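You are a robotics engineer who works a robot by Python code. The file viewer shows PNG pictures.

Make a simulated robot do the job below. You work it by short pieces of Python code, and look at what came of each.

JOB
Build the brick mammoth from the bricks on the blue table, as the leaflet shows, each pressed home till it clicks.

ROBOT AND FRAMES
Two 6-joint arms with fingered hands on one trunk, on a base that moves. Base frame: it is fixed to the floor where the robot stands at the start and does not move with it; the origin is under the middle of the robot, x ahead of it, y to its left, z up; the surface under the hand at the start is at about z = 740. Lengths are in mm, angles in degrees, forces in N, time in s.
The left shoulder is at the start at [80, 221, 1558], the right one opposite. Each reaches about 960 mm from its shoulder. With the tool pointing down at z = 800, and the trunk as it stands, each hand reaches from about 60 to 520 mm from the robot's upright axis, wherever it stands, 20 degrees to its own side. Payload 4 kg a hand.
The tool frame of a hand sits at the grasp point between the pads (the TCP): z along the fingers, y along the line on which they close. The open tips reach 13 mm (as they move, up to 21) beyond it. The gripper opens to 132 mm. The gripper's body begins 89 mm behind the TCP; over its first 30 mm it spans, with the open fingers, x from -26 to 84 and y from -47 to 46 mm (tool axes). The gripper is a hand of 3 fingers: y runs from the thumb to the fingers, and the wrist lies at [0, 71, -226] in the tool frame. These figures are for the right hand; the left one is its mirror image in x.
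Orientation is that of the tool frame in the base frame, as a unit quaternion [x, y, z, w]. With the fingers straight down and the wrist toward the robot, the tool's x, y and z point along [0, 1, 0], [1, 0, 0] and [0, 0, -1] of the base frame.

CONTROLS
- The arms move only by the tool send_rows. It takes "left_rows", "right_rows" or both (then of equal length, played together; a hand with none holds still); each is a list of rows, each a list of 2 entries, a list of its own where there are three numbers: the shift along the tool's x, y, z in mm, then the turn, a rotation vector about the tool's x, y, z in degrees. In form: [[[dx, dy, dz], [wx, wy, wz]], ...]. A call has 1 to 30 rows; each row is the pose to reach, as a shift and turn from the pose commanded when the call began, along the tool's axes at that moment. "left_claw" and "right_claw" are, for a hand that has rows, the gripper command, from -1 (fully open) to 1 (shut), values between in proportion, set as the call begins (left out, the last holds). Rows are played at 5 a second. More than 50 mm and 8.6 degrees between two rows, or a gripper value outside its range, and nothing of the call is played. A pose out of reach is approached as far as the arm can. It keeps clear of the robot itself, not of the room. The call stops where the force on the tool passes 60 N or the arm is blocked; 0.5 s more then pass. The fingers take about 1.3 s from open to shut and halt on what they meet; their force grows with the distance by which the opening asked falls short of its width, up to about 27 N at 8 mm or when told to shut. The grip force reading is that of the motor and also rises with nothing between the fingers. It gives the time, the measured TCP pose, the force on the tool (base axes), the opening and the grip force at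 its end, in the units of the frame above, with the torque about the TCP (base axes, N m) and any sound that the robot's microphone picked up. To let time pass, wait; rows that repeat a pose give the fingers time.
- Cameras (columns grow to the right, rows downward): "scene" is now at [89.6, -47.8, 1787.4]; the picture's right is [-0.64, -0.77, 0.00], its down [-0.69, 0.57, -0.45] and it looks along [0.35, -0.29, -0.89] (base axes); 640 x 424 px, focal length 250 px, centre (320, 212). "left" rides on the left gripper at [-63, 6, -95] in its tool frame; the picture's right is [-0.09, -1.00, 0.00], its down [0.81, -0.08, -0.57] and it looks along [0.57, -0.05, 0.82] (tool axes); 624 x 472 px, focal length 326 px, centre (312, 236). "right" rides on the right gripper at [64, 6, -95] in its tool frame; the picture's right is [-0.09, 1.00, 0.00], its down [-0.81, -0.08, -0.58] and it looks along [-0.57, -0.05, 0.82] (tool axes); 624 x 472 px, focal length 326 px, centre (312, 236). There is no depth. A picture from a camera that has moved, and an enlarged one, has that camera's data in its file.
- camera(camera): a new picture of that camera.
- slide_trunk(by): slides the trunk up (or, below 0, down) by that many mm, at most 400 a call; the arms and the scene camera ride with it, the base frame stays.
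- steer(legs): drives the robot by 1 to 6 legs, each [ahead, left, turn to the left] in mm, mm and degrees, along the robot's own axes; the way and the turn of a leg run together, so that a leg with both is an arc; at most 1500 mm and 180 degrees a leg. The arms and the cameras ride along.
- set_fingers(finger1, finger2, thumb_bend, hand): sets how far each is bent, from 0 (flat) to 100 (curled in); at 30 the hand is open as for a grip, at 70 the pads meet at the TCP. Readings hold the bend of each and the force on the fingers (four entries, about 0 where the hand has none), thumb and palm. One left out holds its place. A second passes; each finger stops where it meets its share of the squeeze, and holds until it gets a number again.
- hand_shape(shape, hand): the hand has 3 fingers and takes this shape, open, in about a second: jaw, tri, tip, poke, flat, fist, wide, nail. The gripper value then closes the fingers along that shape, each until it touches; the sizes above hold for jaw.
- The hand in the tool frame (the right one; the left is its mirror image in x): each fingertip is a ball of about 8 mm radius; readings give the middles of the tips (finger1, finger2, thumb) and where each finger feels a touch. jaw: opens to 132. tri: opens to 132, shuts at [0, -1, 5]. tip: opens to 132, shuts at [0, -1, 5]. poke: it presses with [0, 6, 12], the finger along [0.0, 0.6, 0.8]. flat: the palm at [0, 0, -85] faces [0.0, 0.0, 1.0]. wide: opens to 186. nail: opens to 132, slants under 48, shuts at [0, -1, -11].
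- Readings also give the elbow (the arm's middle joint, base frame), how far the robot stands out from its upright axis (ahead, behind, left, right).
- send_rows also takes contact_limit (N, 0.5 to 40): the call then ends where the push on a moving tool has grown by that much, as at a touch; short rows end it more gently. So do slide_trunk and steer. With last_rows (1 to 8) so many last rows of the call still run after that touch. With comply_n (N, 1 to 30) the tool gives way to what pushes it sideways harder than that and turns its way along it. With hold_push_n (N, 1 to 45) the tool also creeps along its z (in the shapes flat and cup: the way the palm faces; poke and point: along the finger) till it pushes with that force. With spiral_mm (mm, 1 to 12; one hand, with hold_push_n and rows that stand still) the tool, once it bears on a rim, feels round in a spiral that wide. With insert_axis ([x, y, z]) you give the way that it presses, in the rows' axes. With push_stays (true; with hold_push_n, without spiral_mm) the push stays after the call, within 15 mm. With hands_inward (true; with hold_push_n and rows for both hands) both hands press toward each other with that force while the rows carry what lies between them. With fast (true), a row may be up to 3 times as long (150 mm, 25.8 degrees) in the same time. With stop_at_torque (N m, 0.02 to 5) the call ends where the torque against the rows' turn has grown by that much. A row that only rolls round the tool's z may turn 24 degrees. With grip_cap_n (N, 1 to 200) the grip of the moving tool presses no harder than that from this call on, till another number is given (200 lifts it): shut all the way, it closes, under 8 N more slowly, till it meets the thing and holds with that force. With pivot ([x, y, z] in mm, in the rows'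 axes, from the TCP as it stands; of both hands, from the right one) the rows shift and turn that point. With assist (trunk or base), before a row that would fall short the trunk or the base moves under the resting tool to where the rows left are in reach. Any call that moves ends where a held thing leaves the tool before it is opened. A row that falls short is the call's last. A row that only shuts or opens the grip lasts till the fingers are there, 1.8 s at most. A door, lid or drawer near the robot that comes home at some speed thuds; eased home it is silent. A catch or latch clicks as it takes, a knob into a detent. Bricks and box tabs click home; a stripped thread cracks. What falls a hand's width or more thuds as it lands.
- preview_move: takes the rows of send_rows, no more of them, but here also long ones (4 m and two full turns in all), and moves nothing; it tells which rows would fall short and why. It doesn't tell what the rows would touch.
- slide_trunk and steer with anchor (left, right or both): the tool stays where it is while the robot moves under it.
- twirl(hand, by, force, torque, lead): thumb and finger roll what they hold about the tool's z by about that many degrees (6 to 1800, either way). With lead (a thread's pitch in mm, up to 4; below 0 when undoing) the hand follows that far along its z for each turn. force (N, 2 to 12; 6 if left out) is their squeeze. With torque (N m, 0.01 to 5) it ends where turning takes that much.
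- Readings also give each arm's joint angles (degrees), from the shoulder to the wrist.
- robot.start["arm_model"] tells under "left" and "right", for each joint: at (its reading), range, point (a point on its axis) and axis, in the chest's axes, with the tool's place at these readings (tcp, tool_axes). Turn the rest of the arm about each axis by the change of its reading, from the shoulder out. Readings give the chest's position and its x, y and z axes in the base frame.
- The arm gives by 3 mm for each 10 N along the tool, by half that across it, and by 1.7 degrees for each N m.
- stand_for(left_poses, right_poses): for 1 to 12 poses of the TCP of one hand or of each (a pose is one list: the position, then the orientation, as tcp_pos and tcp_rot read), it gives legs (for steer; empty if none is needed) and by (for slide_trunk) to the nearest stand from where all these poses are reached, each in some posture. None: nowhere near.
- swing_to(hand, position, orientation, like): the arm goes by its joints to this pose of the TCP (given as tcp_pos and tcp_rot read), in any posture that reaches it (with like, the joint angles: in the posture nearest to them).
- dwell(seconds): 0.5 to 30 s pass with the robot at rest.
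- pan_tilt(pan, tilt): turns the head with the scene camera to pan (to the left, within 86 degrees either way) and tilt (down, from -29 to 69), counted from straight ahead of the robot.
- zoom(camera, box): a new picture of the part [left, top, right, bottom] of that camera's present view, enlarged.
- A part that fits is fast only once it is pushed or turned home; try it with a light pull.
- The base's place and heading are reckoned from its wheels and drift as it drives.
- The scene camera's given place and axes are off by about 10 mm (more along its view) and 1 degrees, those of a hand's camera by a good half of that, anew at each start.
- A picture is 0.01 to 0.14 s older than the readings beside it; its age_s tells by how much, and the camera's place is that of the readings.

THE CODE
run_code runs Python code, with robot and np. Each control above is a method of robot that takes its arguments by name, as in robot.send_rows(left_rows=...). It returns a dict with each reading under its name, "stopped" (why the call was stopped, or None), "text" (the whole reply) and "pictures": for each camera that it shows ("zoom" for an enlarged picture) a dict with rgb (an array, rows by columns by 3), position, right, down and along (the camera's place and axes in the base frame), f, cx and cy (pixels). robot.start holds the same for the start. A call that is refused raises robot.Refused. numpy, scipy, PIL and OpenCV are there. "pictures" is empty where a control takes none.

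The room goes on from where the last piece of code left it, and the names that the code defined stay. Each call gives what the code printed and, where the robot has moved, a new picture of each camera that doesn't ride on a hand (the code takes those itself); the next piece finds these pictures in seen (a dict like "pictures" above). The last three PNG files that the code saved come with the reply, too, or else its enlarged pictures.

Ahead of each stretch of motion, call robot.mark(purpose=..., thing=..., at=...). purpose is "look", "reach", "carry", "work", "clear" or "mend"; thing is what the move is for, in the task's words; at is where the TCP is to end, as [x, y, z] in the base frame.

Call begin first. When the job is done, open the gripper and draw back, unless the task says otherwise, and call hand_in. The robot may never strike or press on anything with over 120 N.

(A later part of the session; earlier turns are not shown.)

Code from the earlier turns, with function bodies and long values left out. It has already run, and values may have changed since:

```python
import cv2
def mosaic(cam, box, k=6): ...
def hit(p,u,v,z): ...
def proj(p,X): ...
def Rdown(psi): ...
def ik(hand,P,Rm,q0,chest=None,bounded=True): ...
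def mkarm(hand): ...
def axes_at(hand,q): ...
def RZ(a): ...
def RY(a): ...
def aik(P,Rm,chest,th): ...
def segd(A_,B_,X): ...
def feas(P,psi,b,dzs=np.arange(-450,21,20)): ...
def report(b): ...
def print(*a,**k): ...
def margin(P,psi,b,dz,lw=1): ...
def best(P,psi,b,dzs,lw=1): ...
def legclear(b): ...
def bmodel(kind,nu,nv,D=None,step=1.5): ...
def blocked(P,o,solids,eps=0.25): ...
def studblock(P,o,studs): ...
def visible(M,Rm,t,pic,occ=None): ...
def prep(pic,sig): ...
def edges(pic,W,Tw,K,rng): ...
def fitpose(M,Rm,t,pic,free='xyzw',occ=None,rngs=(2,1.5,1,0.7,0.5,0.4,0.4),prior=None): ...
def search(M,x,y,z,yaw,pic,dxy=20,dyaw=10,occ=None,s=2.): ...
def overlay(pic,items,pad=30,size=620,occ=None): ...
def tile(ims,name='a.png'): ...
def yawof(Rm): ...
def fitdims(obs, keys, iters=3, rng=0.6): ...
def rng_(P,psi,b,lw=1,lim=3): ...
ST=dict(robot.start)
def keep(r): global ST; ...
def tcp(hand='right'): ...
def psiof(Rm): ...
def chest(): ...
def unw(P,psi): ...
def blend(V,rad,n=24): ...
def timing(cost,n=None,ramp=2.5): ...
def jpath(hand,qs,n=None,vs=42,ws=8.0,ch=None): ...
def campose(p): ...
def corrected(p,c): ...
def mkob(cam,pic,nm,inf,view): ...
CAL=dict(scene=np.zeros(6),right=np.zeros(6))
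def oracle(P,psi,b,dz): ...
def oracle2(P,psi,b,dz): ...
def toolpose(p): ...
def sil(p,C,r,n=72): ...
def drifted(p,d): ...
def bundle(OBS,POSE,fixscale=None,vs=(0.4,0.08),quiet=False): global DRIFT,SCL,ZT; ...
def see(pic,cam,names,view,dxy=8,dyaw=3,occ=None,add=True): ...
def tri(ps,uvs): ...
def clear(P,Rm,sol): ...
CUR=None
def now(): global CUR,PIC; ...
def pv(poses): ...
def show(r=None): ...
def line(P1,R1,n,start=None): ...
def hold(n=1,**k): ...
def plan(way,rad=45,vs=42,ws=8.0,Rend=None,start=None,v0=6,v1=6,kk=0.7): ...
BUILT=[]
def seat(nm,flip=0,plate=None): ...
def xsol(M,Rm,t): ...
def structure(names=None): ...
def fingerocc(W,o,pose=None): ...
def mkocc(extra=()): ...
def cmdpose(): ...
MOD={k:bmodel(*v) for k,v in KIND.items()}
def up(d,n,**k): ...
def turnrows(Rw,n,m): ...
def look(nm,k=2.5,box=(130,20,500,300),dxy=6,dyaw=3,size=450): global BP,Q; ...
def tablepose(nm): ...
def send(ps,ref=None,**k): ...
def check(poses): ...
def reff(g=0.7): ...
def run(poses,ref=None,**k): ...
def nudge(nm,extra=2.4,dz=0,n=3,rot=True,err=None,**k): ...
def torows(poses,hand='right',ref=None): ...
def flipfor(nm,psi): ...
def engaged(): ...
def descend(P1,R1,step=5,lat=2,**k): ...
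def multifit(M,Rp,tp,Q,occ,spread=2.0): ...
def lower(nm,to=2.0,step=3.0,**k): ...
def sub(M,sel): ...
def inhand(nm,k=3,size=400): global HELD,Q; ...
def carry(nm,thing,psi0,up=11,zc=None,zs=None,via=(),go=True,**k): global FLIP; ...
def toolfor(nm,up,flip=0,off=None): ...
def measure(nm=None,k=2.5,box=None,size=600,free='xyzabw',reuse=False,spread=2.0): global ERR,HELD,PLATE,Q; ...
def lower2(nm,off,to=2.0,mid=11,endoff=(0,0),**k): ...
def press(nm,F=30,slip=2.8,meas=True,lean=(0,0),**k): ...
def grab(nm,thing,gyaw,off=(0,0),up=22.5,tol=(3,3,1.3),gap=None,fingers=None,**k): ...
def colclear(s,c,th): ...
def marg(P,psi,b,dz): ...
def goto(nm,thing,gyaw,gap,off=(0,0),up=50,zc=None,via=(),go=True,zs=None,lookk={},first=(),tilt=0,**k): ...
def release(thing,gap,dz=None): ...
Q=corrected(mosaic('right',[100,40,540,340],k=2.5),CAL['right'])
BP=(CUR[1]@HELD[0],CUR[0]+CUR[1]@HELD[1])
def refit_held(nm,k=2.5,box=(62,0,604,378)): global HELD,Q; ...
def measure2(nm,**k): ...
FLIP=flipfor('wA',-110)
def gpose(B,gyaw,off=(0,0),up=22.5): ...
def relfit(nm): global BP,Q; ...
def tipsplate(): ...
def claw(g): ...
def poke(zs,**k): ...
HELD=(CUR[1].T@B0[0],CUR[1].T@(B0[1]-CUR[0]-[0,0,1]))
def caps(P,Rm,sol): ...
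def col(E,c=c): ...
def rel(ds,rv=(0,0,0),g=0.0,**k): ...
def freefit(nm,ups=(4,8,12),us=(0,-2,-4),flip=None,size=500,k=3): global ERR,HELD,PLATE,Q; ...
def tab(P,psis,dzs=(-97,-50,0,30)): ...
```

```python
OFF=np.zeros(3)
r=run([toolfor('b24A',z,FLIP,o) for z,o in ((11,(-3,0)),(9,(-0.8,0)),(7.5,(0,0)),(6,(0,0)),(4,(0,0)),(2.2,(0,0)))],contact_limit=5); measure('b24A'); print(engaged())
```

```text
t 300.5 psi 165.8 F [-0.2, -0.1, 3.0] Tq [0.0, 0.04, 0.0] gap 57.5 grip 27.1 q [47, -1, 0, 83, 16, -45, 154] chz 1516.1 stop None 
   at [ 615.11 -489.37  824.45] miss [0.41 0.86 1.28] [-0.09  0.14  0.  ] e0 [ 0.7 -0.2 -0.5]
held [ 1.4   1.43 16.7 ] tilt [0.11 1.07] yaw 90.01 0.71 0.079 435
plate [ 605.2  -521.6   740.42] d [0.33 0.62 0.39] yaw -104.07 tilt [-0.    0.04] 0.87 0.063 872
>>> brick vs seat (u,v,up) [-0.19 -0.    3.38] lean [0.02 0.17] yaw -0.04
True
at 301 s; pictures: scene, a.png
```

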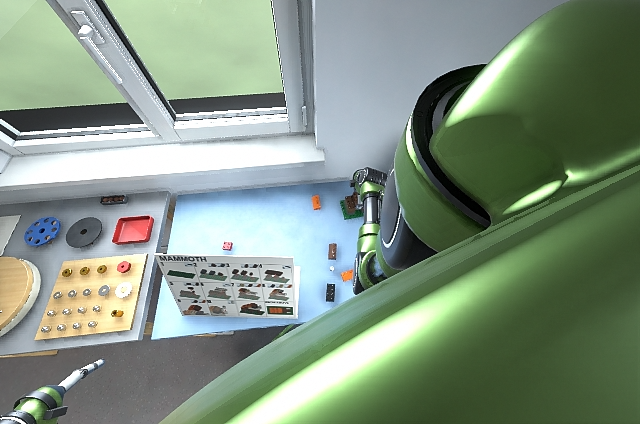

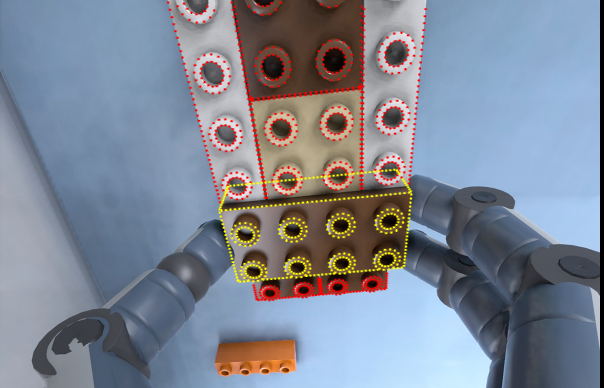

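```python
robot.mark(purpose='work',thing='brown 2x4 brick',at=list(toolfor('b24A',0,FLIP)[0]))
print(press('b24A',31))
```

```text
t 302.7 psi 165.8 F [0.7, 0.5, 1.2] Tq [0.02, 0.01, 0.01] gap 58.1 grip 27.5 q [47, -1, 0, 82, 16, -44, 153] chz 1515.7 stop None ['heard: click']
held [ 1.3   1.94 16.48] tilt [0.3  1.22] yaw 89.98 0.64 0.07 436
plate [ 604.11 -522.32  740.03] d [-1.09 -0.72 -0.39] yaw -104.18 tilt [-0.    0.14] 0.86 0.063 881
>>> brick vs seat (u,v,up) [-0.18 -0.01 -0.09] lean [ 0.25 -0.01] yaw -0.02
True
at 303 s; pictures: scene, a.png
```

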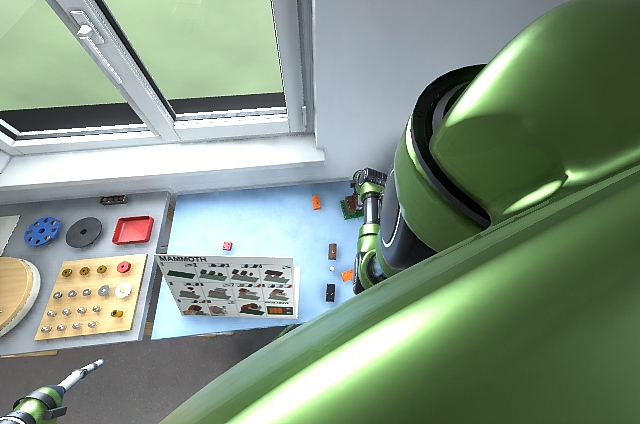

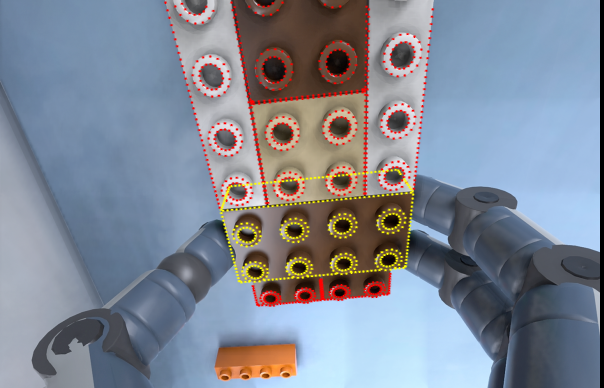

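```python
BUILT.append('b24A')
def tipview(name='a.png',boxes=((230,170,330,300),(400,140,520,290))):
    ims=[]
    for b in boxes:
        q=corrected(mosaic('right',list(b),k=5),CAL['right']); im=(255*(q['rgb']/255.)**0.7).astype(np.uint8).copy()
        o=np.array(q['position'])
        for tp in ST['right_fingertips']:
            W=CUR[0]+CUR[1]@np.array(tp); d=W-o; d/=np.linalg.norm(d); a=np.cross(d,[0,0,1.]); a/=np.linalg.norm(a); b_=np.cross(d,a)
            ang=np.linspace(0,2*np.pi,50); pts=W+8*(np.cos(ang)[:,None]*a+np.sin(ang)[:,None]*b_)
            for p_ in proj(q,np.vstack([pts,W])): cv2.circle(im,(int(p_[0]),int(p_[1])),1,(255,0,0),-1)
        ims.append(im)
    tile(ims,name)
print(ST['right_fingertips'],ST.get('right_touch'))
tipview(boxes=((170,170,290,310),(420,150,540,290)))
```

```text
[[11.8, 38.9, 5.8], [-11.0, 38.7, 4.4], [0.1, -36.0, 3.6]] [[10.9, 34.1, 4.7], [-12.4, 33.9, 4.8], [-0.4, -29.7, 2.8]]
at 303 s; pictures: a.png
```

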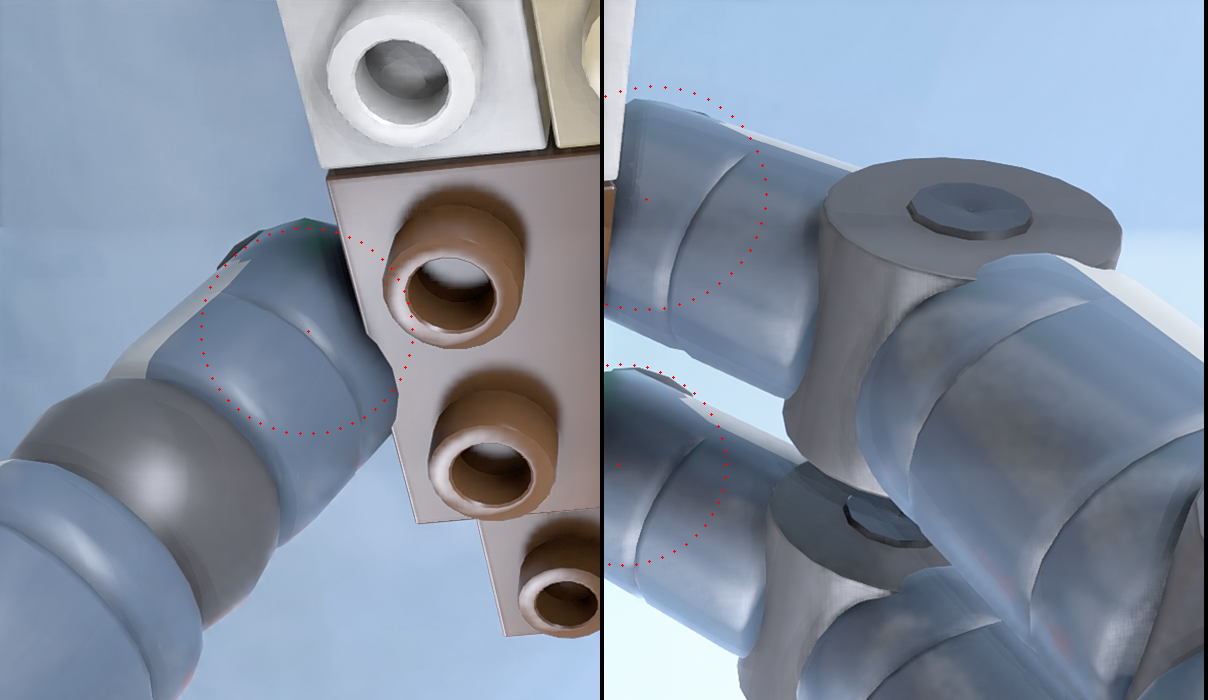

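```python
release('brown 2x4 brick',84)
keep(robot.slide_trunk(by=57)); now(); show()
ps=goto('oB','orange slope',90,None,off=(0.3,0),up=46,zc=835,zs=0,via=[(560,-450,CUR[0][2],-175)],rad=60)
if ps is not None:
    c,th=chest()
    for p,r in ps[::2]:
        s=aik(p,r,c,th); print(p.round(),round(psiof(r)),s[0].round(), caps(p,r,s), round(col(s[1],c)))
```

```text
t 304.0 psi 165.8 F [0.6, 0.5, -0.1] Tq [0.04, -0.01, 0.01] gap 84.6 grip 0.0 q [47, -1, 0, 82, 17, -44, 153] chz 1515.9 stop None 
   ff [0.1, 0.0, 0.1, 0.0, 0.0, 0.0]
t 305.4 psi 165.8 F [-0.5, -0.6, 0.6] Tq [-0.02, 0.01, 0.01] gap 84.9 grip 0.0 q [47, -1, 0, 82, 16, -44, 153] chz 1573.0 stop None 
16 rows; qmin [ 47. -26.  82.  19. -92.  41.] max [ 62.  -2.  95.  41. -45. 149.] leaf,wall,column [148.  95.  83.] tilt 1
t 309.1 psi -96.3 F [0.4, -0.6, -0.2] Tq [0.0, -0.03, -0.02] gap 84.9 grip 0.0 q [63, -24, 0, 84, 29, -89, 40] chz 1573.9 stop None 
   at [ 357.63 -322.95  785.87] miss [-0.2  -0.51 -0.23] [ 0.11 -0.14  0.19] e0 [ 0.9  0.2 -0.9]
oB [ 357.62 -322.93  740.17] yaw 173.73 d [-0.5 -0.5] 0.5 0.094 366
at 309 s; pictures: scene, a.png
```

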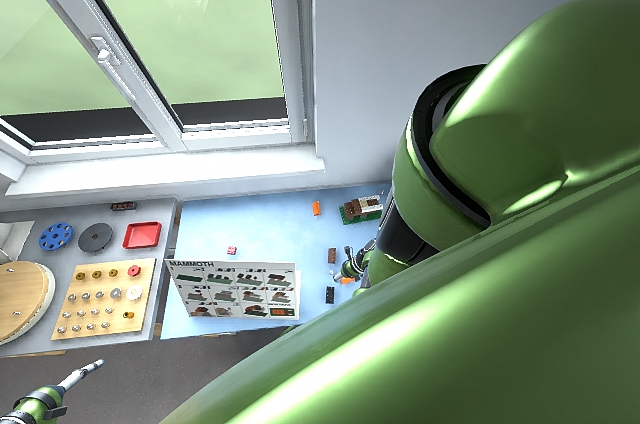

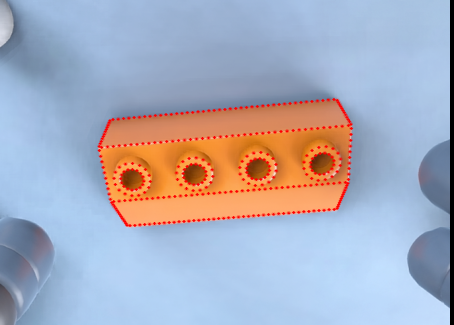

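```python
def approach(nm,thing,gyaw,off,up,gap=None):
    P1,R1_=gpose(BP,gyaw,off,up); robot.mark(purpose='reach',thing=thing,at=list(P1))
    r=descend(P1,R1_,contact_limit=5,**({} if gap is None else dict(right_claw=claw(gap)))); where(nm,gyaw,off,up)
def where(nm,gyaw,off,up):
    inl=relfit(nm); P1,R1_=gpose(BP,gyaw,off,up); d=CUR[1].T@(P1-CUR[0])
    print('   to go (tool axes)',d.round(2),inl,'yaw %.2f'%((psiof(R1_)-psiof(CUR[1])+180)%360-180),'tips in brick',[(BP[0].T@(CUR[0]+CUR[1]@np.array(tp)-BP[1])).round(1).tolist() for tp in ST['right_fingertips']])
    tile([overlay(Q,[(MOD[nm],*BP)],size=560,pad=150,occ=mkocc())])
approach('oB','orange slope',90,(0.3,0),15.2,gap=78)
```

```text
t 311.0 psi -96.3 F [1.0, 0.3, -0.1] Tq [0.03, 0.01, -0.02] gap 78.0 grip 0.0 q [63, -21, 0, 76, 29, -85, 37] chz 1573.9 stop None 
   at [ 358.16 -322.28  755.32] miss [ 0.84  0.62 -0.05] [ 0.21 -0.21  0.05] e0 [-0.7 -0.4 -1.4]
   to go (tool axes) [ 0.33 -0.17 -0.05] 0.59 yaw -0.22 tips in brick [[-11.8, 46.7, 9.3], [12.5, 46.0, 9.7], [0.7, -47.3, 11.3]]
at 311 s; pictures: scene, a.png
```

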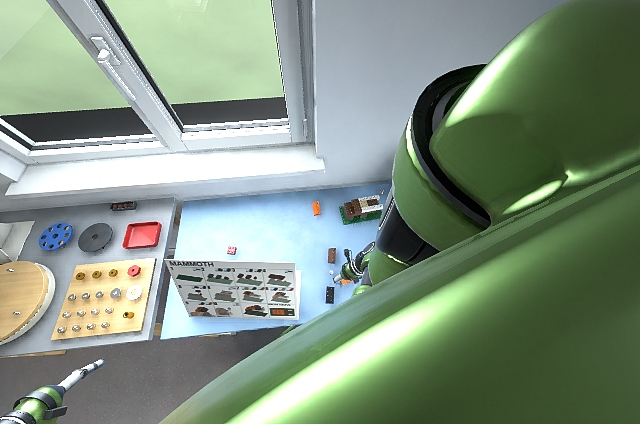

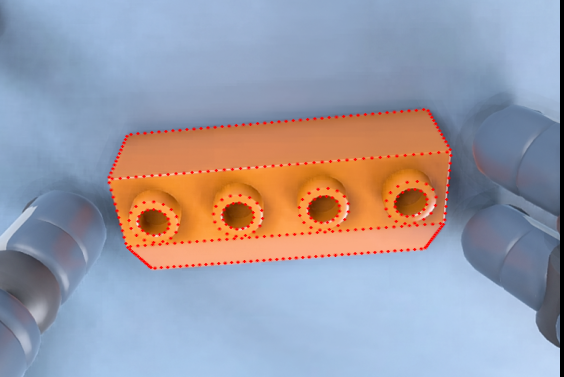

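```python
hold(right_claw=1,grip_cap_n=11)
inhand('oB',size=560); print([(HELD[0].T@(np.array(tp)-HELD[1])).round(1).tolist() for tp in ST['right_fingertips']])
```

```text
t 312.5 psi -96.3 F [-0.3, -0.6, 0.1] Tq [0.0, -0.01, 0.01] gap 58.8 grip 10.8 q [63, -21, 0, 76, 29, -85, 37] chz 1573.9 stop None 
   at [ 358.07 -322.21  755.31] tips [[10.5, 37.3, 4.8], [-12.0, 36.5, 5.2], [-0.3, -38.4, 3.7]] ff [4.9, 5.2, 0.1, 0.0, 10.0, 0.0] [[10.9, 32.2, 5.1], [-10.7, 32.2, 6.7], [-0.1, -32.5, 4.1]]
held [ 0.4  -0.02 14.43] tilt [0.75 0.8 ] yaw -179.95 0.68 0.07 358
[[-10.0, 37.2, 10.3], [12.5, 36.4, 9.6], [0.9, -38.5, 10.2]]
at 313 s; pictures: scene, a.png
```

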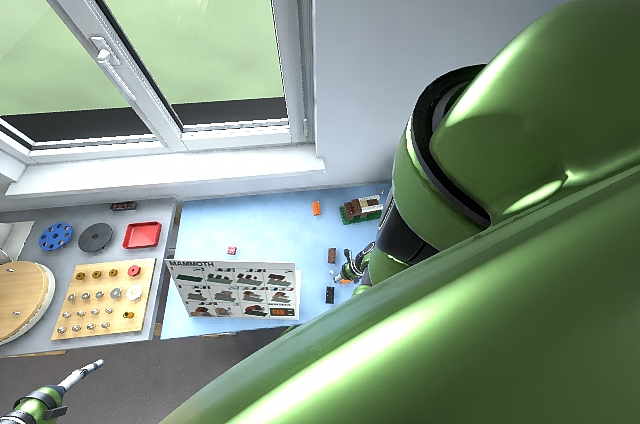

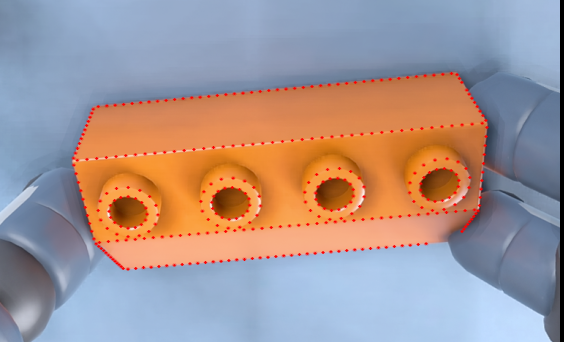

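```python
OFF=np.array([-6.,0,0])
ps=carry('oB','orange slope',166,up=13,zs=825,zc=872,via=[(520,-410,872,-160)],rad=50)
if ps is not None:
    c,th=chest()
    for p,r in ps[::2]:
        s=aik(p,r,c,th); print(p.round(),round(psiof(r)),s[0].round(), caps(p,r,s), round(col(s[1],c)))
```

```text
18 rows; qmin [ 41. -26.  72.  13. -91.  39.] max [ 62.   0.  95.  42. -34. 159.] leaf,wall,column [150.  85.  84.] tilt 1
t 316.6 psi 165.6 F [-0.7, 0.3, 0.0] Tq [0.01, -0.03, -0.01] gap 58.6 grip 11.2 q [41, -1, 0, 73, 13, -35, 159] chz 1573.4 stop None 
   at [ 619.76 -454.53  831.03] miss [-1.81 -0.82 -0.26] [ 0.14  0.49 -0.2 ] e0 [-0.2  0.6  0.6]
held [ 0.64 -0.15 14.43] tilt [0.25 0.44] yaw 179.90 0.71 0.074 359
plate [ 603.79 -522.53  740.53] d [-0.32 -0.21  0.5 ] yaw -104.14 tilt [ 0.05 -0.  ] 0.8 0.076 668
>>> brick vs seat (u,v,up) [-4.97 -1.37 12.1 ] lean [-0.61  0.79] yaw -0.08
at 317 s; pictures: scene, a.png
```

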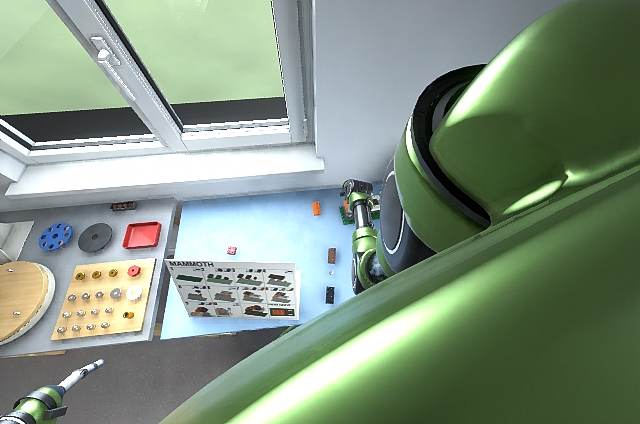

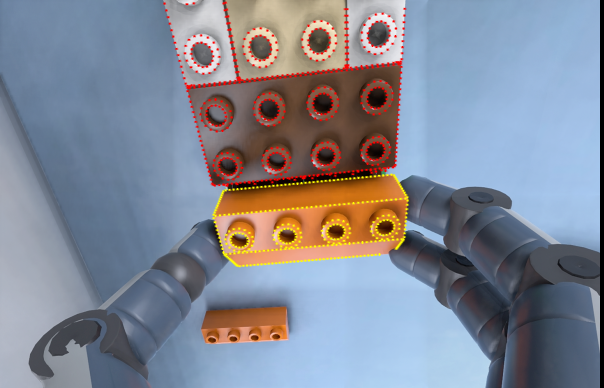

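```python
OFF=np.zeros(3)
def setdown(nm,sg=-1,**k):
    r=run([toolfor(nm,z,FLIP,(sg*o,0)) for z,o in ((10.5,2.6),(9,0.7),(7.5,0),(6,0),(4,0),(2.2,0))],contact_limit=5,**k); measure(nm); print(engaged())
setdown('oB')
```

```text
t 318.1 psi 165.6 F [0.6, 1.6, 3.0] Tq [0.06, 0.08, 0.05] gap 58.6 grip 11.2 q [42, 0, 0, 71, 16, -32, 156] chz 1573.5 stop None 
   at [ 619.55 -459.78  821.4 ] miss [-0.09  0.    0.26] [-0.49 -0.41 -0.07] e0 [-0.2 -0.9  0.1]
held [ 0.35 -0.14 14.08] tilt [ 1.44 -0.07] yaw 179.77 0.72 0.063 360
plate [ 603.3  -522.48  739.19] d [-0.49  0.05 -1.34] yaw -104.18 tilt [-0.16  0.29] 0.87 0.07 657
>>> brick vs seat (u,v,up) [0.02 0.8  4.41] lean [1.05 0.26] yaw 0.10
False
at 318 s; pictures: scene, a.png
```

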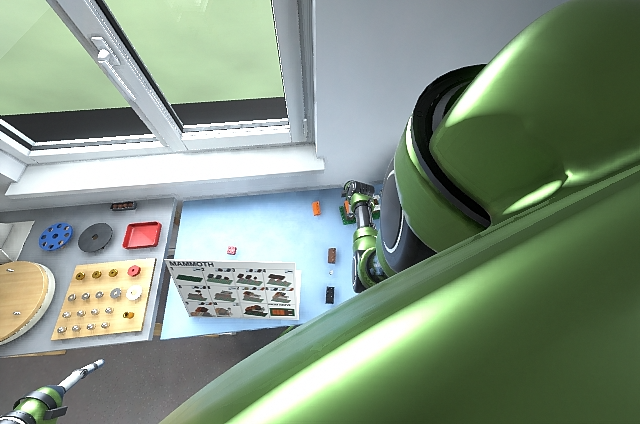

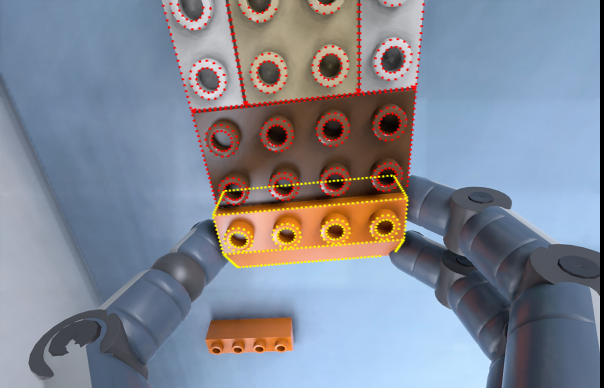

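```python
robot.mark(purpose='work',thing='orange slope',at=list(toolfor('oB',0,FLIP)[0]))
nudge('oB',extra=1.4); print(engaged())
```

```text
e [-0.74 -0.06  1.41] slide [-0.58 -2.23]
t 319.1 psi 165.6 F [1.5, -0.1, 2.1] Tq [0.01, 0.01, 0.02] gap 58.8 grip 10.9 q [42, -1, 0, 71, 14, -32, 157] chz 1573.4 stop None 
held [ 0.46 -0.32 14.21] tilt [1.2  0.04] yaw 179.70 0.71 0.059 360
plate [ 603.07 -522.62  739.77] d [-0.23 -0.14  0.59] yaw -104.09 tilt [-0.05  0.25] 0.85 0.069 643
>>> brick vs seat (u,v,up) [-0.41 -0.13  3.82] lean [ 0.06 -0.03] yaw 0.09
False
at 319 s; pictures: scene, a.png
```

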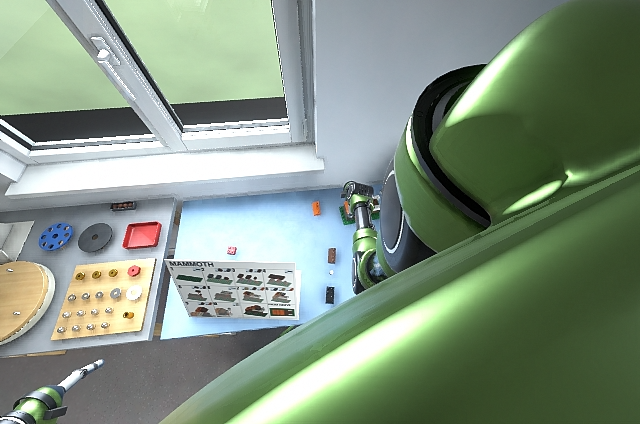

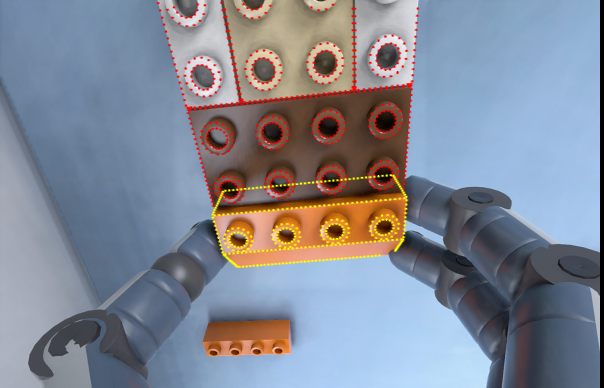

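```python
print(press('oB',31,right_claw=1,grip_cap_n=200)); print(ST['right_fingertips'],ST['right_finger forces'])
```

```text
t 321.3 psi 165.8 F [1.2, -0.6, 0.8] Tq [0.03, 0.08, 0.04] gap 57.8 grip 26.7 q [42, -1, 0, 70, 14, -31, 157] chz 1573.2 stop None ['heard: click']
held [ 0.34  0.48 13.47] tilt [2.17 0.28] yaw 179.78 0.73 0.057 358
plate [ 602.16 -521.52  741.32] d [-0.91  1.1   1.55] yaw -103.97 tilt [-0.18  0.34] 0.86 0.071 640
>>> brick vs seat (u,v,up) [-0.43 -0.05  0.25] lean [1.01 0.09] yaw 0.03
True
[[10.5, 37.3, 4.8], [-12.6, 37.3, 4.1], [-0.2, -36.8, 2.9]] [13.1, 13.5, 0.1, 0.1, 27.4, 0.0]
at 321 s; pictures: scene, a.png
```

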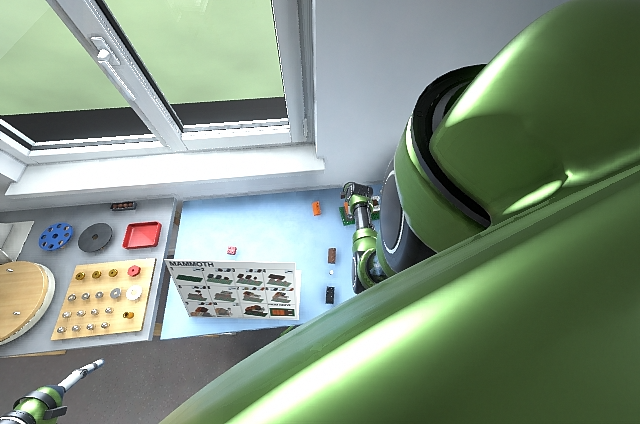

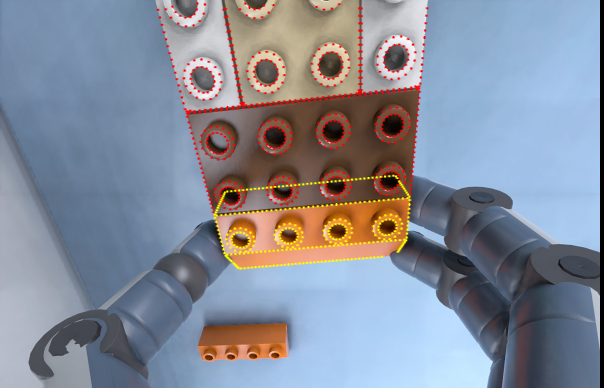

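```python
release('orange slope',84)
freefit('oB',ups=(0,),us=(0,),size=900,k=4)
```

```text
t 322.5 psi 165.8 F [0.8, 0.2, 0.4] Tq [0.01, -0.01, 0.02] gap 83.5 grip 0.0 q [42, -1, 0, 70, 14, -31, 157] chz 1573.4 stop None 
   ff [0.1, 0.0, 0.0, 0.0, 0.0, 0.1]
plate [ 601.23 -521.1   740.38] d [-0.93  0.42 -0.95] yaw -104.03 0.84
>>> brick vs seat (u,v,up) [-0.54 -0.02  0.11] lean [1.09 0.02] yaw -0.06 0.88 256
at 323 s; pictures: scene, a.png
```

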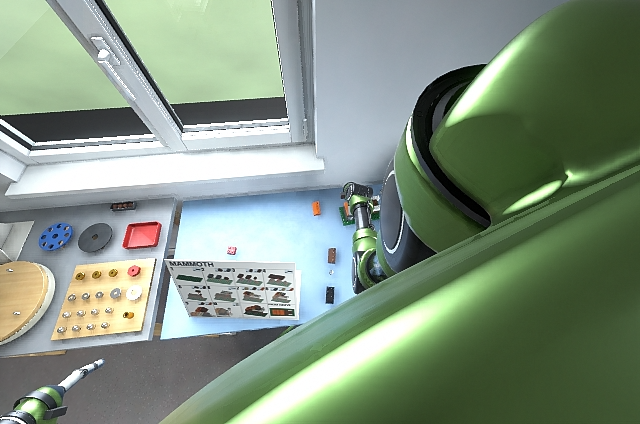

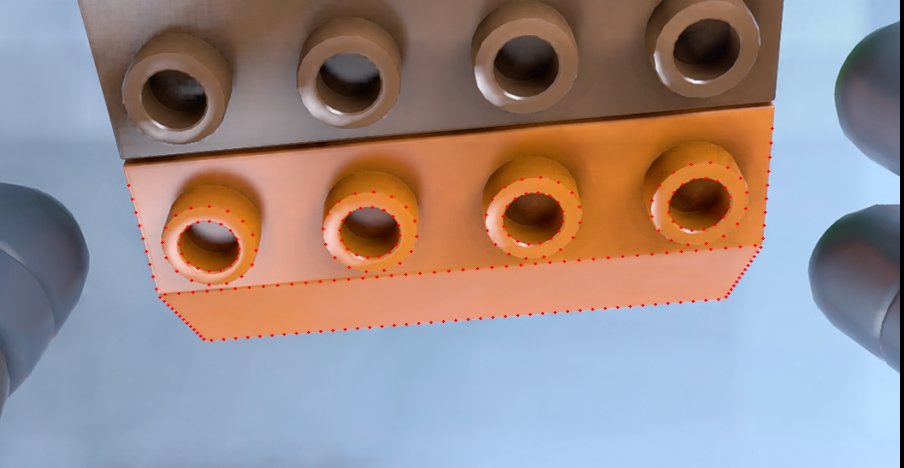

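```python
BUILT.append('oB')
ps=goto('oC','second orange slope',90,None,off=(-1,0),up=46,zc=830,zs=878,via=[(540,-460,875,-170)],rad=45)
if ps is not None:
    c,th=chest()
    for p,r in ps[::2]:
        s=aik(p,r,c,th); print(p.round(),round(psiof(r)),s[0].round(), caps(p,r,s), round(col(s[1],c)))
```

```text
20 rows; qmin [  42.  -16.   71.    5. -109.    7.] max [ 84.  -0.  91.  41. -32. 158.] leaf,wall,column [177.  90. 133.] tilt 1
t 327.0 psi -77.3 F [-0.2, -0.7, -0.5] Tq [-0.01, -0.02, 0.03] gap 83.6 grip 0.1 q [86, -14, 0, 77, 4, -103, 6] chz 1573.8 stop None 
   at [ 306.68 -428.3   785.42] miss [-1.53  0.26 -0.68] [-0.17 -0.37 -0.2 ] e0 [-0.7  0.7  0.4]
oC [ 307.09 -427.87  739.85] yaw -167.37 d [-0.1  0.9] 0.56 0.096 366
at 327 s; pictures: scene, a.png
```

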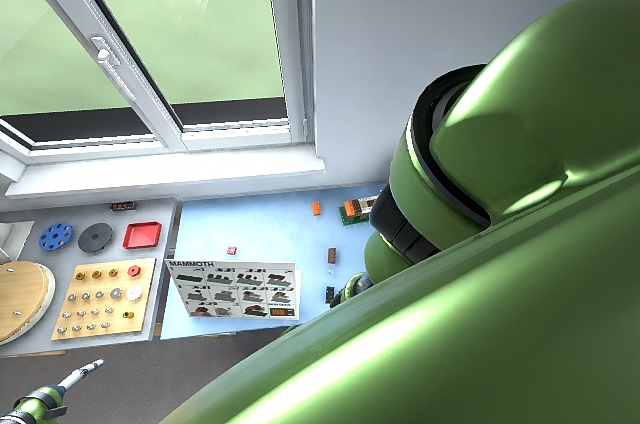

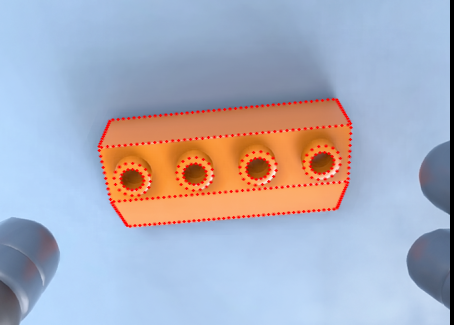

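```python
def tipsin(): return np.array([BP[0].T@(CUR[0]+CUR[1]@np.array(tp)-BP[1]) for tp in ST['right_fingertips']])
def shut(nm,**k):
    hold(right_claw=1,**k); inl=inhand(nm,size=560); print([(HELD[0].T@(np.array(tp)-HELD[1])).round(1).tolist() for tp in ST['right_fingertips']]); return inl
approach('oC','second orange slope',90,(-1,0),15.2,gap=78)
T_=tipsin(); P1,R1_=gpose(BP,90,(-1,0),15.2); d=CUR[1].T@(P1-CUR[0])
if not ST['stopped'] and abs(d[0])<1.3 and -1.5<d[2]<1.0 and abs(d[1])<3: shut('oC')
```

```text
t 328.9 psi -77.1 F [0.7, -1.0, 0.4] Tq [0.02, -0.01, -0.02] gap 78.0 grip 0.0 q [85, -11, 0, 69, 4, -97, 6] chz 1573.8 stop None 
   at [ 308.57 -427.56  756.29] miss [0.51 0.09 1.24] [0.04 0.18 0.15] e0 [-1.9 -0.3  0.2]
   to go (tool axes) [-0.18  1.19  1.22] 0.55 yaw -0.02 tips in brick [[-13.0, 44.9, 10.8], [10.7, 45.1, 11.5], [-0.9, -48.8, 11.8]]
at 329 s; pictures: scene, a.png
```

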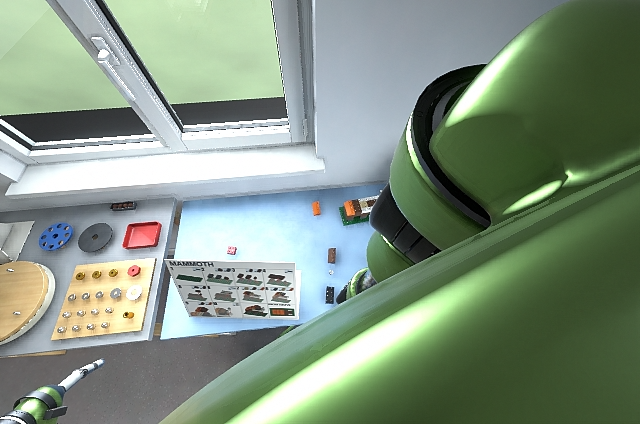

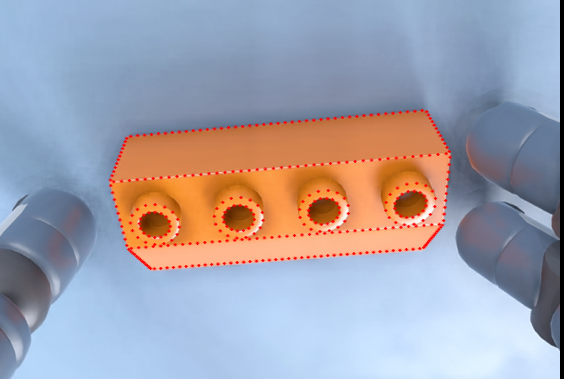

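```python
inl=shut('oC',grip_cap_n=14)
if inl>0.5 and np.abs(HELD[0][:2,2]).max()*57.3<4:
    OFF=np.zeros(3)
    ps=carry('oC','second orange slope',166,up=12,zs=825,zc=888,via=[(500,-460,885,-155)],rad=45)
```

```text
t 330.4 psi -77.1 F [0.3, -0.5, 0.1] Tq [0.0, -0.01, 0.0] gap 58.4 grip 14.4 q [85, -11, 0, 68, 4, -97, 6] chz 1573.8 stop None 
   at [ 307.85 -426.8   756.57] tips [[12.1, 36.5, 5.8], [-11.1, 36.6, 4.8], [-0.1, -37.9, 2.7]] ff [6.6, 6.4, 0.0, 0.0, 13.3, 0.0] [[10.9, 31.7, 4.9], [-10.9, 31.3, 6.2], [-0.7, -32.2, 3.2]]
held [-0.67  0.05 14.98] tilt [0.39 1.03] yaw 179.98 0.68 0.068 353
[[-12.7, 36.3, 9.9], [10.5, 36.4, 10.8], [-0.5, -38.2, 11.6]]
20 rows; qmin [  47.  -16.   71.    5. -109.    7.] max [ 84.   0.  93.  40. -39. 151.] leaf,wall,column [196.  92. 134.] tilt 1
t 335.0 psi 165.8 F [0.0, 0.3, 0.8] Tq [0.01, 0.02, -0.01] gap 58.1 grip 13.7 q [47, -1, 0, 77, 18, -40, 151] chz 1574.3 stop None 
   at [ 609.35 -490.58  849.42] miss [ 0.25 -0.21 -1.05] [-0.13  0.18 -0.11] e0 [-0.5  1.1  1.9]
held [-0.57  0.02 15.27] tilt [0.01 0.94] yaw 179.85 0.67 0.086 352
plate [ 601.96 -520.75  738.91] d [ 0.73  0.35 -1.46] yaw -103.86 tilt [-0.09  0.  ] 0.74 0.071 961
>>> brick vs seat (u,v,up) [ 0.52 -0.22 12.03] lean [-0.72  0.26] yaw -0.15
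at 335 s; pictures: scene, a.png
```

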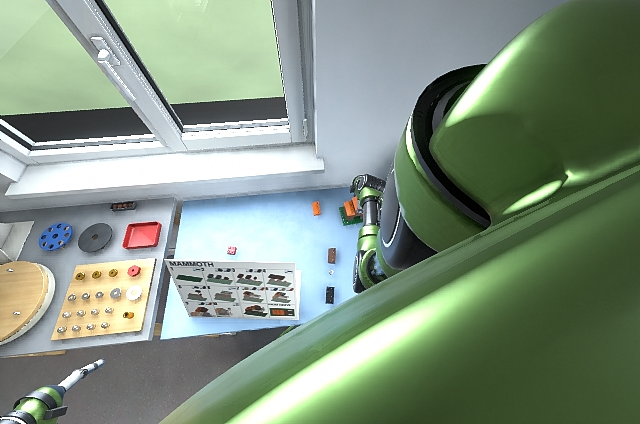

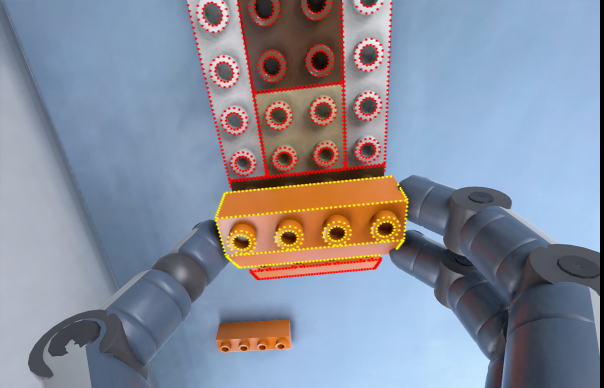

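```python
lower('oC',contact_limit=5); print(engaged())
if engaged():
    robot.mark(purpose='work',thing='second orange slope',at=list(toolfor('oC',0,FLIP)[0]))
    print(press('oC',31,right_claw=1,grip_cap_n=200))
```

```text
t 336.2 psi 166.2 F [-0.5, -0.5, 4.9] Tq [0.02, 0.08, 0.03] gap 58.1 grip 13.7 q [48, 0, 0, 74, 20, -38, 148] chz 1574.6 stop None 
   at [ 609.21 -491.24  841.83] miss [-0.38 -0.95  2.44] [-0.04 -0.13  0.27] e0 [ 0.5 -1.1 -1.2]
held [-0.69  0.15 14.83] tilt [1.25 0.66] yaw 179.77 0.66 0.093 352
plate [ 601.86 -520.82  739.79] d [-0.1  -0.08  0.87] yaw -103.91 tilt [-0.01  0.06] 0.79 0.07 966
>>> brick vs seat (u,v,up) [ 0.91 -0.28  4.04] lean [1.3  0.08] yaw 0.39
False
at 336 s; pictures: scene, a.png
```

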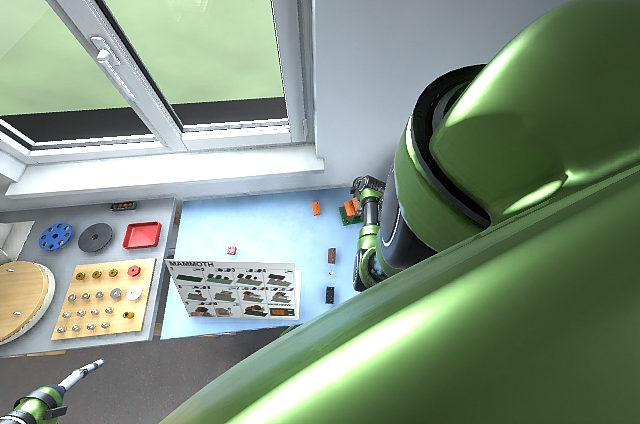

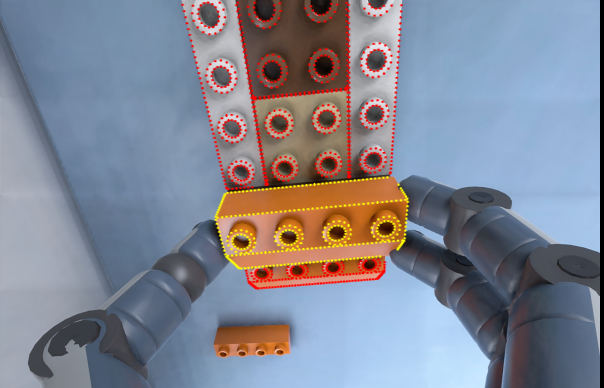

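```python
robot.mark(purpose='work',thing='second orange slope',at=list(toolfor('oC',0,FLIP)[0]))
nudge('oC',extra=1.4,err=(1.3,-0.25)); print(engaged())
```

```text
e [ 1.49 -0.82  1.74] slide [-1.63 -0.06]
t 337.0 psi 165.8 F [-1.1, -2.2, 4.9] Tq [0.05, 0.1, 0.06] gap 58.1 grip 14.1 q [47, -1, 0, 75, 18, -37, 150] chz 1574.5 stop None 
held [-0.91  0.17 14.69] tilt [2.59 0.55] yaw 179.82 0.64 0.085 352
plate [ 601.46 -520.48  741.02] d [-0.4   0.35  1.23] yaw -103.99 tilt [-0.14  0.04] 0.79 0.07 995
>>> brick vs seat (u,v,up) [ 0.53 -0.02  4.  ] lean [1.37 0.03] yaw -0.09
False
at 337 s; pictures: scene, a.png
```

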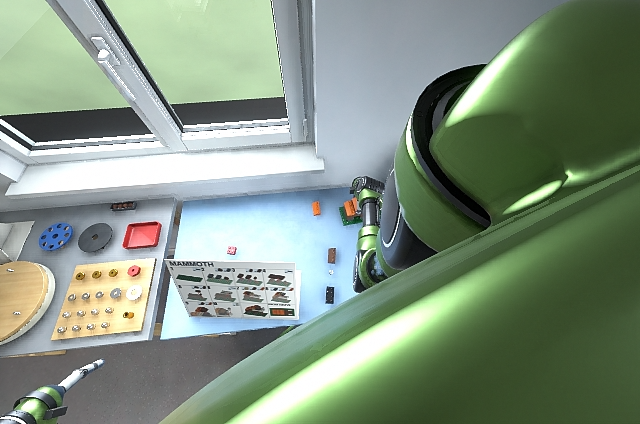

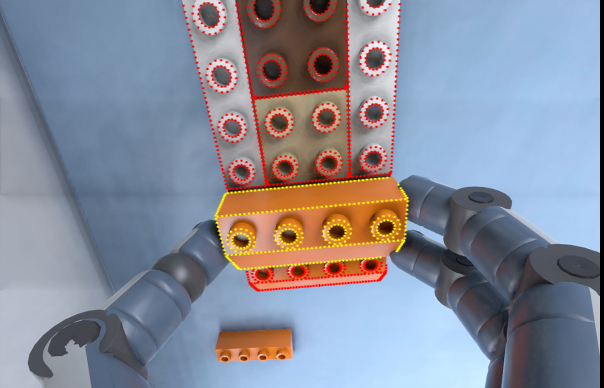

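```python
r=rel([(-0.6,0,0.3),(-1.2,0,0.5),(-1.7,0,0.3)]); measure('oC'); print(engaged())
```

```text
e [ 2.82 -0.43  2.52]
t 337.6 psi 165.6 F [-0.8, -1.0, 3.1] Tq [0.0, 0.02, 0.01] gap 58.2 grip 14.3 q [47, -1, 0, 75, 18, -37, 151] chz 1574.5 stop None 
held [-0.51 -0.14 14.88] tilt [0.47 0.65] yaw 179.79 0.61 0.086 352
plate [ 600.43 -519.9   741.2 ] d [-1.03  0.57  0.18] yaw -104.08 tilt [-0.09 -0.09] 0.76 0.07 1003
>>> brick vs seat (u,v,up) [-0.47 -0.02  3.38] lean [-0.86 -0.12] yaw -0.01
True
at 338 s; pictures: scene, a.png
```

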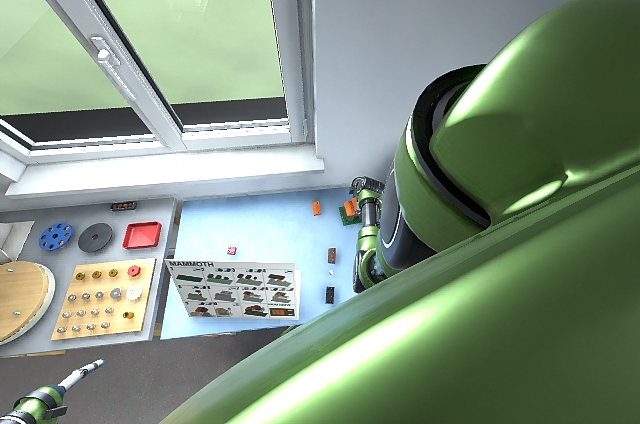

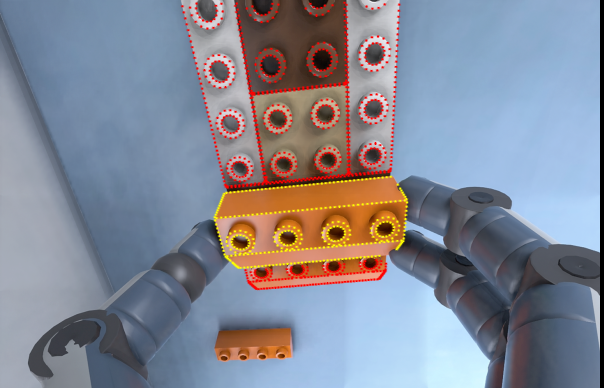

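```python
print(press('oC',31,right_claw=1,grip_cap_n=200,lean=(1.0,0)))
```

```text
t 339.9 psi 165.8 F [0.5, -0.9, 0.8] Tq [0.07, 0.04, -0.02] gap 57.5 grip 26.6 q [47, 0, 0, 74, 18, -37, 151] chz 1573.4 stop None ['heard: click']
held [-0.8   1.22 14.05] tilt [1.99 0.96] yaw 179.73 0.65 0.094 353
plate [ 600.52 -517.63  740.62] d [ 0.09  2.27 -0.57] yaw -104.05 tilt [-0.16  0.09] 0.8 0.069 991
>>> brick vs seat (u,v,up) [-0.47 -0.02 -0.04] lean [0.93 0.1 ] yaw 0.03
True
at 340 s; pictures: scene, a.png
```

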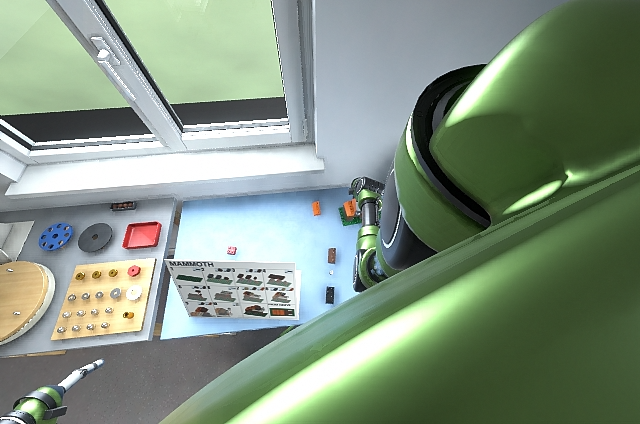

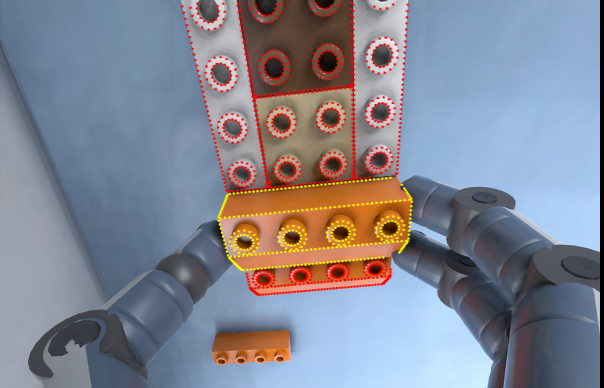

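```python
BUILT.append('oC')
release('second orange slope',84)
ps=goto('t24','tan 2x4 brick',180,None,off=(0,-1.5),up=48,zc=835,zs=890,via=[(520,-515,888,-182)],rad=45)
if ps is not None:
    c,th=chest()
    for p,r in ps[::2]:
        s=aik(p,r,c,th); print(p.round(),round(psiof(r)),s[0].round(), caps(p,r,s), round(col(s[1],c)))
```

```text
t 341.0 psi 165.8 F [0.2, 0.2, 0.4] Tq [-0.03, 0.02, 0.02] gap 81.9 grip 0.1 q [47, 0, 0, 74, 18, -37, 151] chz 1573.5 stop None 
   ff [0.0, 0.1, 0.0, 0.0, 0.1, 0.0]
12 rows; qmin [ 47. -10.  67.  17. -77.  68.] max [ 94.  -0.  90.  42. -38. 152.] leaf,wall,column [153.  93. 152.] tilt 1
t 343.9 psi -163.6 F [0.8, -0.2, -0.2] Tq [0.01, -0.01, 0.0] gap 82.4 grip 0.1 q [95, -4, 0, 68, 41, -75, 68] chz 1573.4 stop None 
   at [ 366.98 -558.22  789.45] miss [1.15 2.01 1.35] [-0.06  0.06 -0.2 ] e0 [-1.   0.2 -0. ]
t24 [ 367.13 -557.18  740.14] yaw 16.50 d [1.7 1.6] 0.78 0.05 450
at 344 s; pictures: scene, a.png
```

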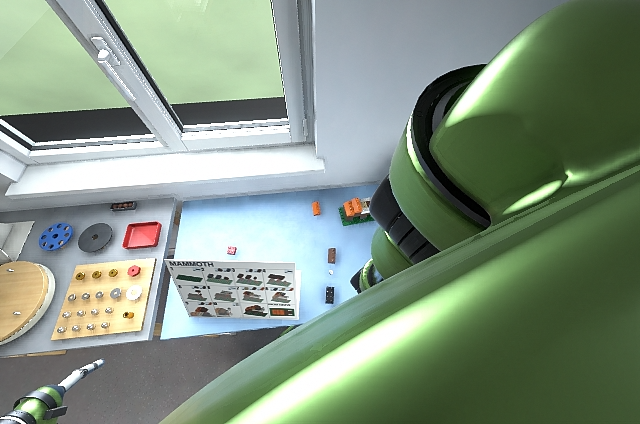

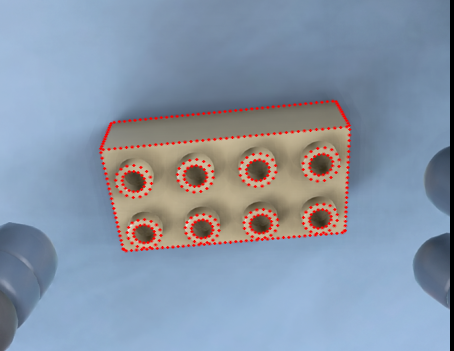

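```python
inl=grab('t24','tan 2x4 brick',180,off=(0,-1.5),up=18.0,tol=(1.4,3,2.0))
if inl>0.55 and np.abs(HELD[0][:2,2]).max()*57.3<4:
    OFF=np.array([6.,0,0])
    ps=carry('t24','tan 2x4 brick',166,up=13,zs=830,zc=895,via=[(500,-540,892,-180)],rad=45)
```

```text
t 345.9 psi -163.6 F [0.9, 0.5, 0.0] Tq [-0.01, -0.02, 0.01] gap 82.4 grip 0.0 q [94, 0, 0, 58, 43, -70, 64] chz 1573.4 stop None 
   at [ 368.42 -559.45  757.52] miss [ 0.86 -0.84 -0.62] [-0.08  0.05 -0.12] e0 [1.4 2.3 2.6]
   to go (tool axes) [-1.18  1.18  0.16] 0.76 [[12.2, 49.2, 4.7], [-12.2, 49.6, 4.9], [0.5, -51.2, 4.0]]
t 347.5 psi -163.6 F [-0.5, 0.5, 0.1] Tq [0.0, 0.0, 0.0] gap 58.0 grip 27.2 q [94, 0, 0, 58, 43, -70, 64] chz 1573.4 stop None 
   at [ 368.71 -559.24  757.33] tips [[11.6, 38.6, 4.9], [-11.7, 37.3, 5.0], [-0.3, -36.5, 3.5]] ff [12.5, 13.0, 0.0, 0.1, 25.4, 0.1] [[11.9, 33.2, 5.5], [-12.5, 33.2, 4.8], [0.0, -30.5, 3.2]]
held [-2.62  1.13 17.53] tilt [0.08 0.98] yaw -89.68 0.8 0.046 429
   tips in brick [[-37.2, -14.4, 13.3], [-36.0, 8.9, 13.1], [37.9, -2.1, 13.4]]
13 rows; qmin [ 53.  -9.  60.  23. -76.  65.] max [ 93.   2.  89.  43. -41. 143.] leaf,wall,column [142.  89. 160.] tilt 1
t 350.7 psi 166.8 F [-0.4, 1.3, -0.2] Tq [0.01, 0.02, 0.0] gap 57.6 grip 26.8 q [54, 1, 0, 75, 24, -43, 141] chz 1572.9 stop None 
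   at [ 598.17 -524.67  855.59] miss [-1.35  1.45  1.24] [ 0.27 -0.06  0.59] e0 [ 0.7 -0.6 -0.4]
held [-2.4   1.   17.77] tilt [-0.38  0.97] yaw -89.72 0.75 0.07 430
plate [ 599.32 -517.47  741.49] d [-1.2   0.16  0.87] yaw -103.95 tilt [ 0.17 -0.03] 0.66 0.076 1496
>>> brick vs seat (u,v,up) [ 4.85 -0.96 13.15] lean [-0.22 -0.34] yaw 0.53
at 351 s; pictures: scene, a.png
```

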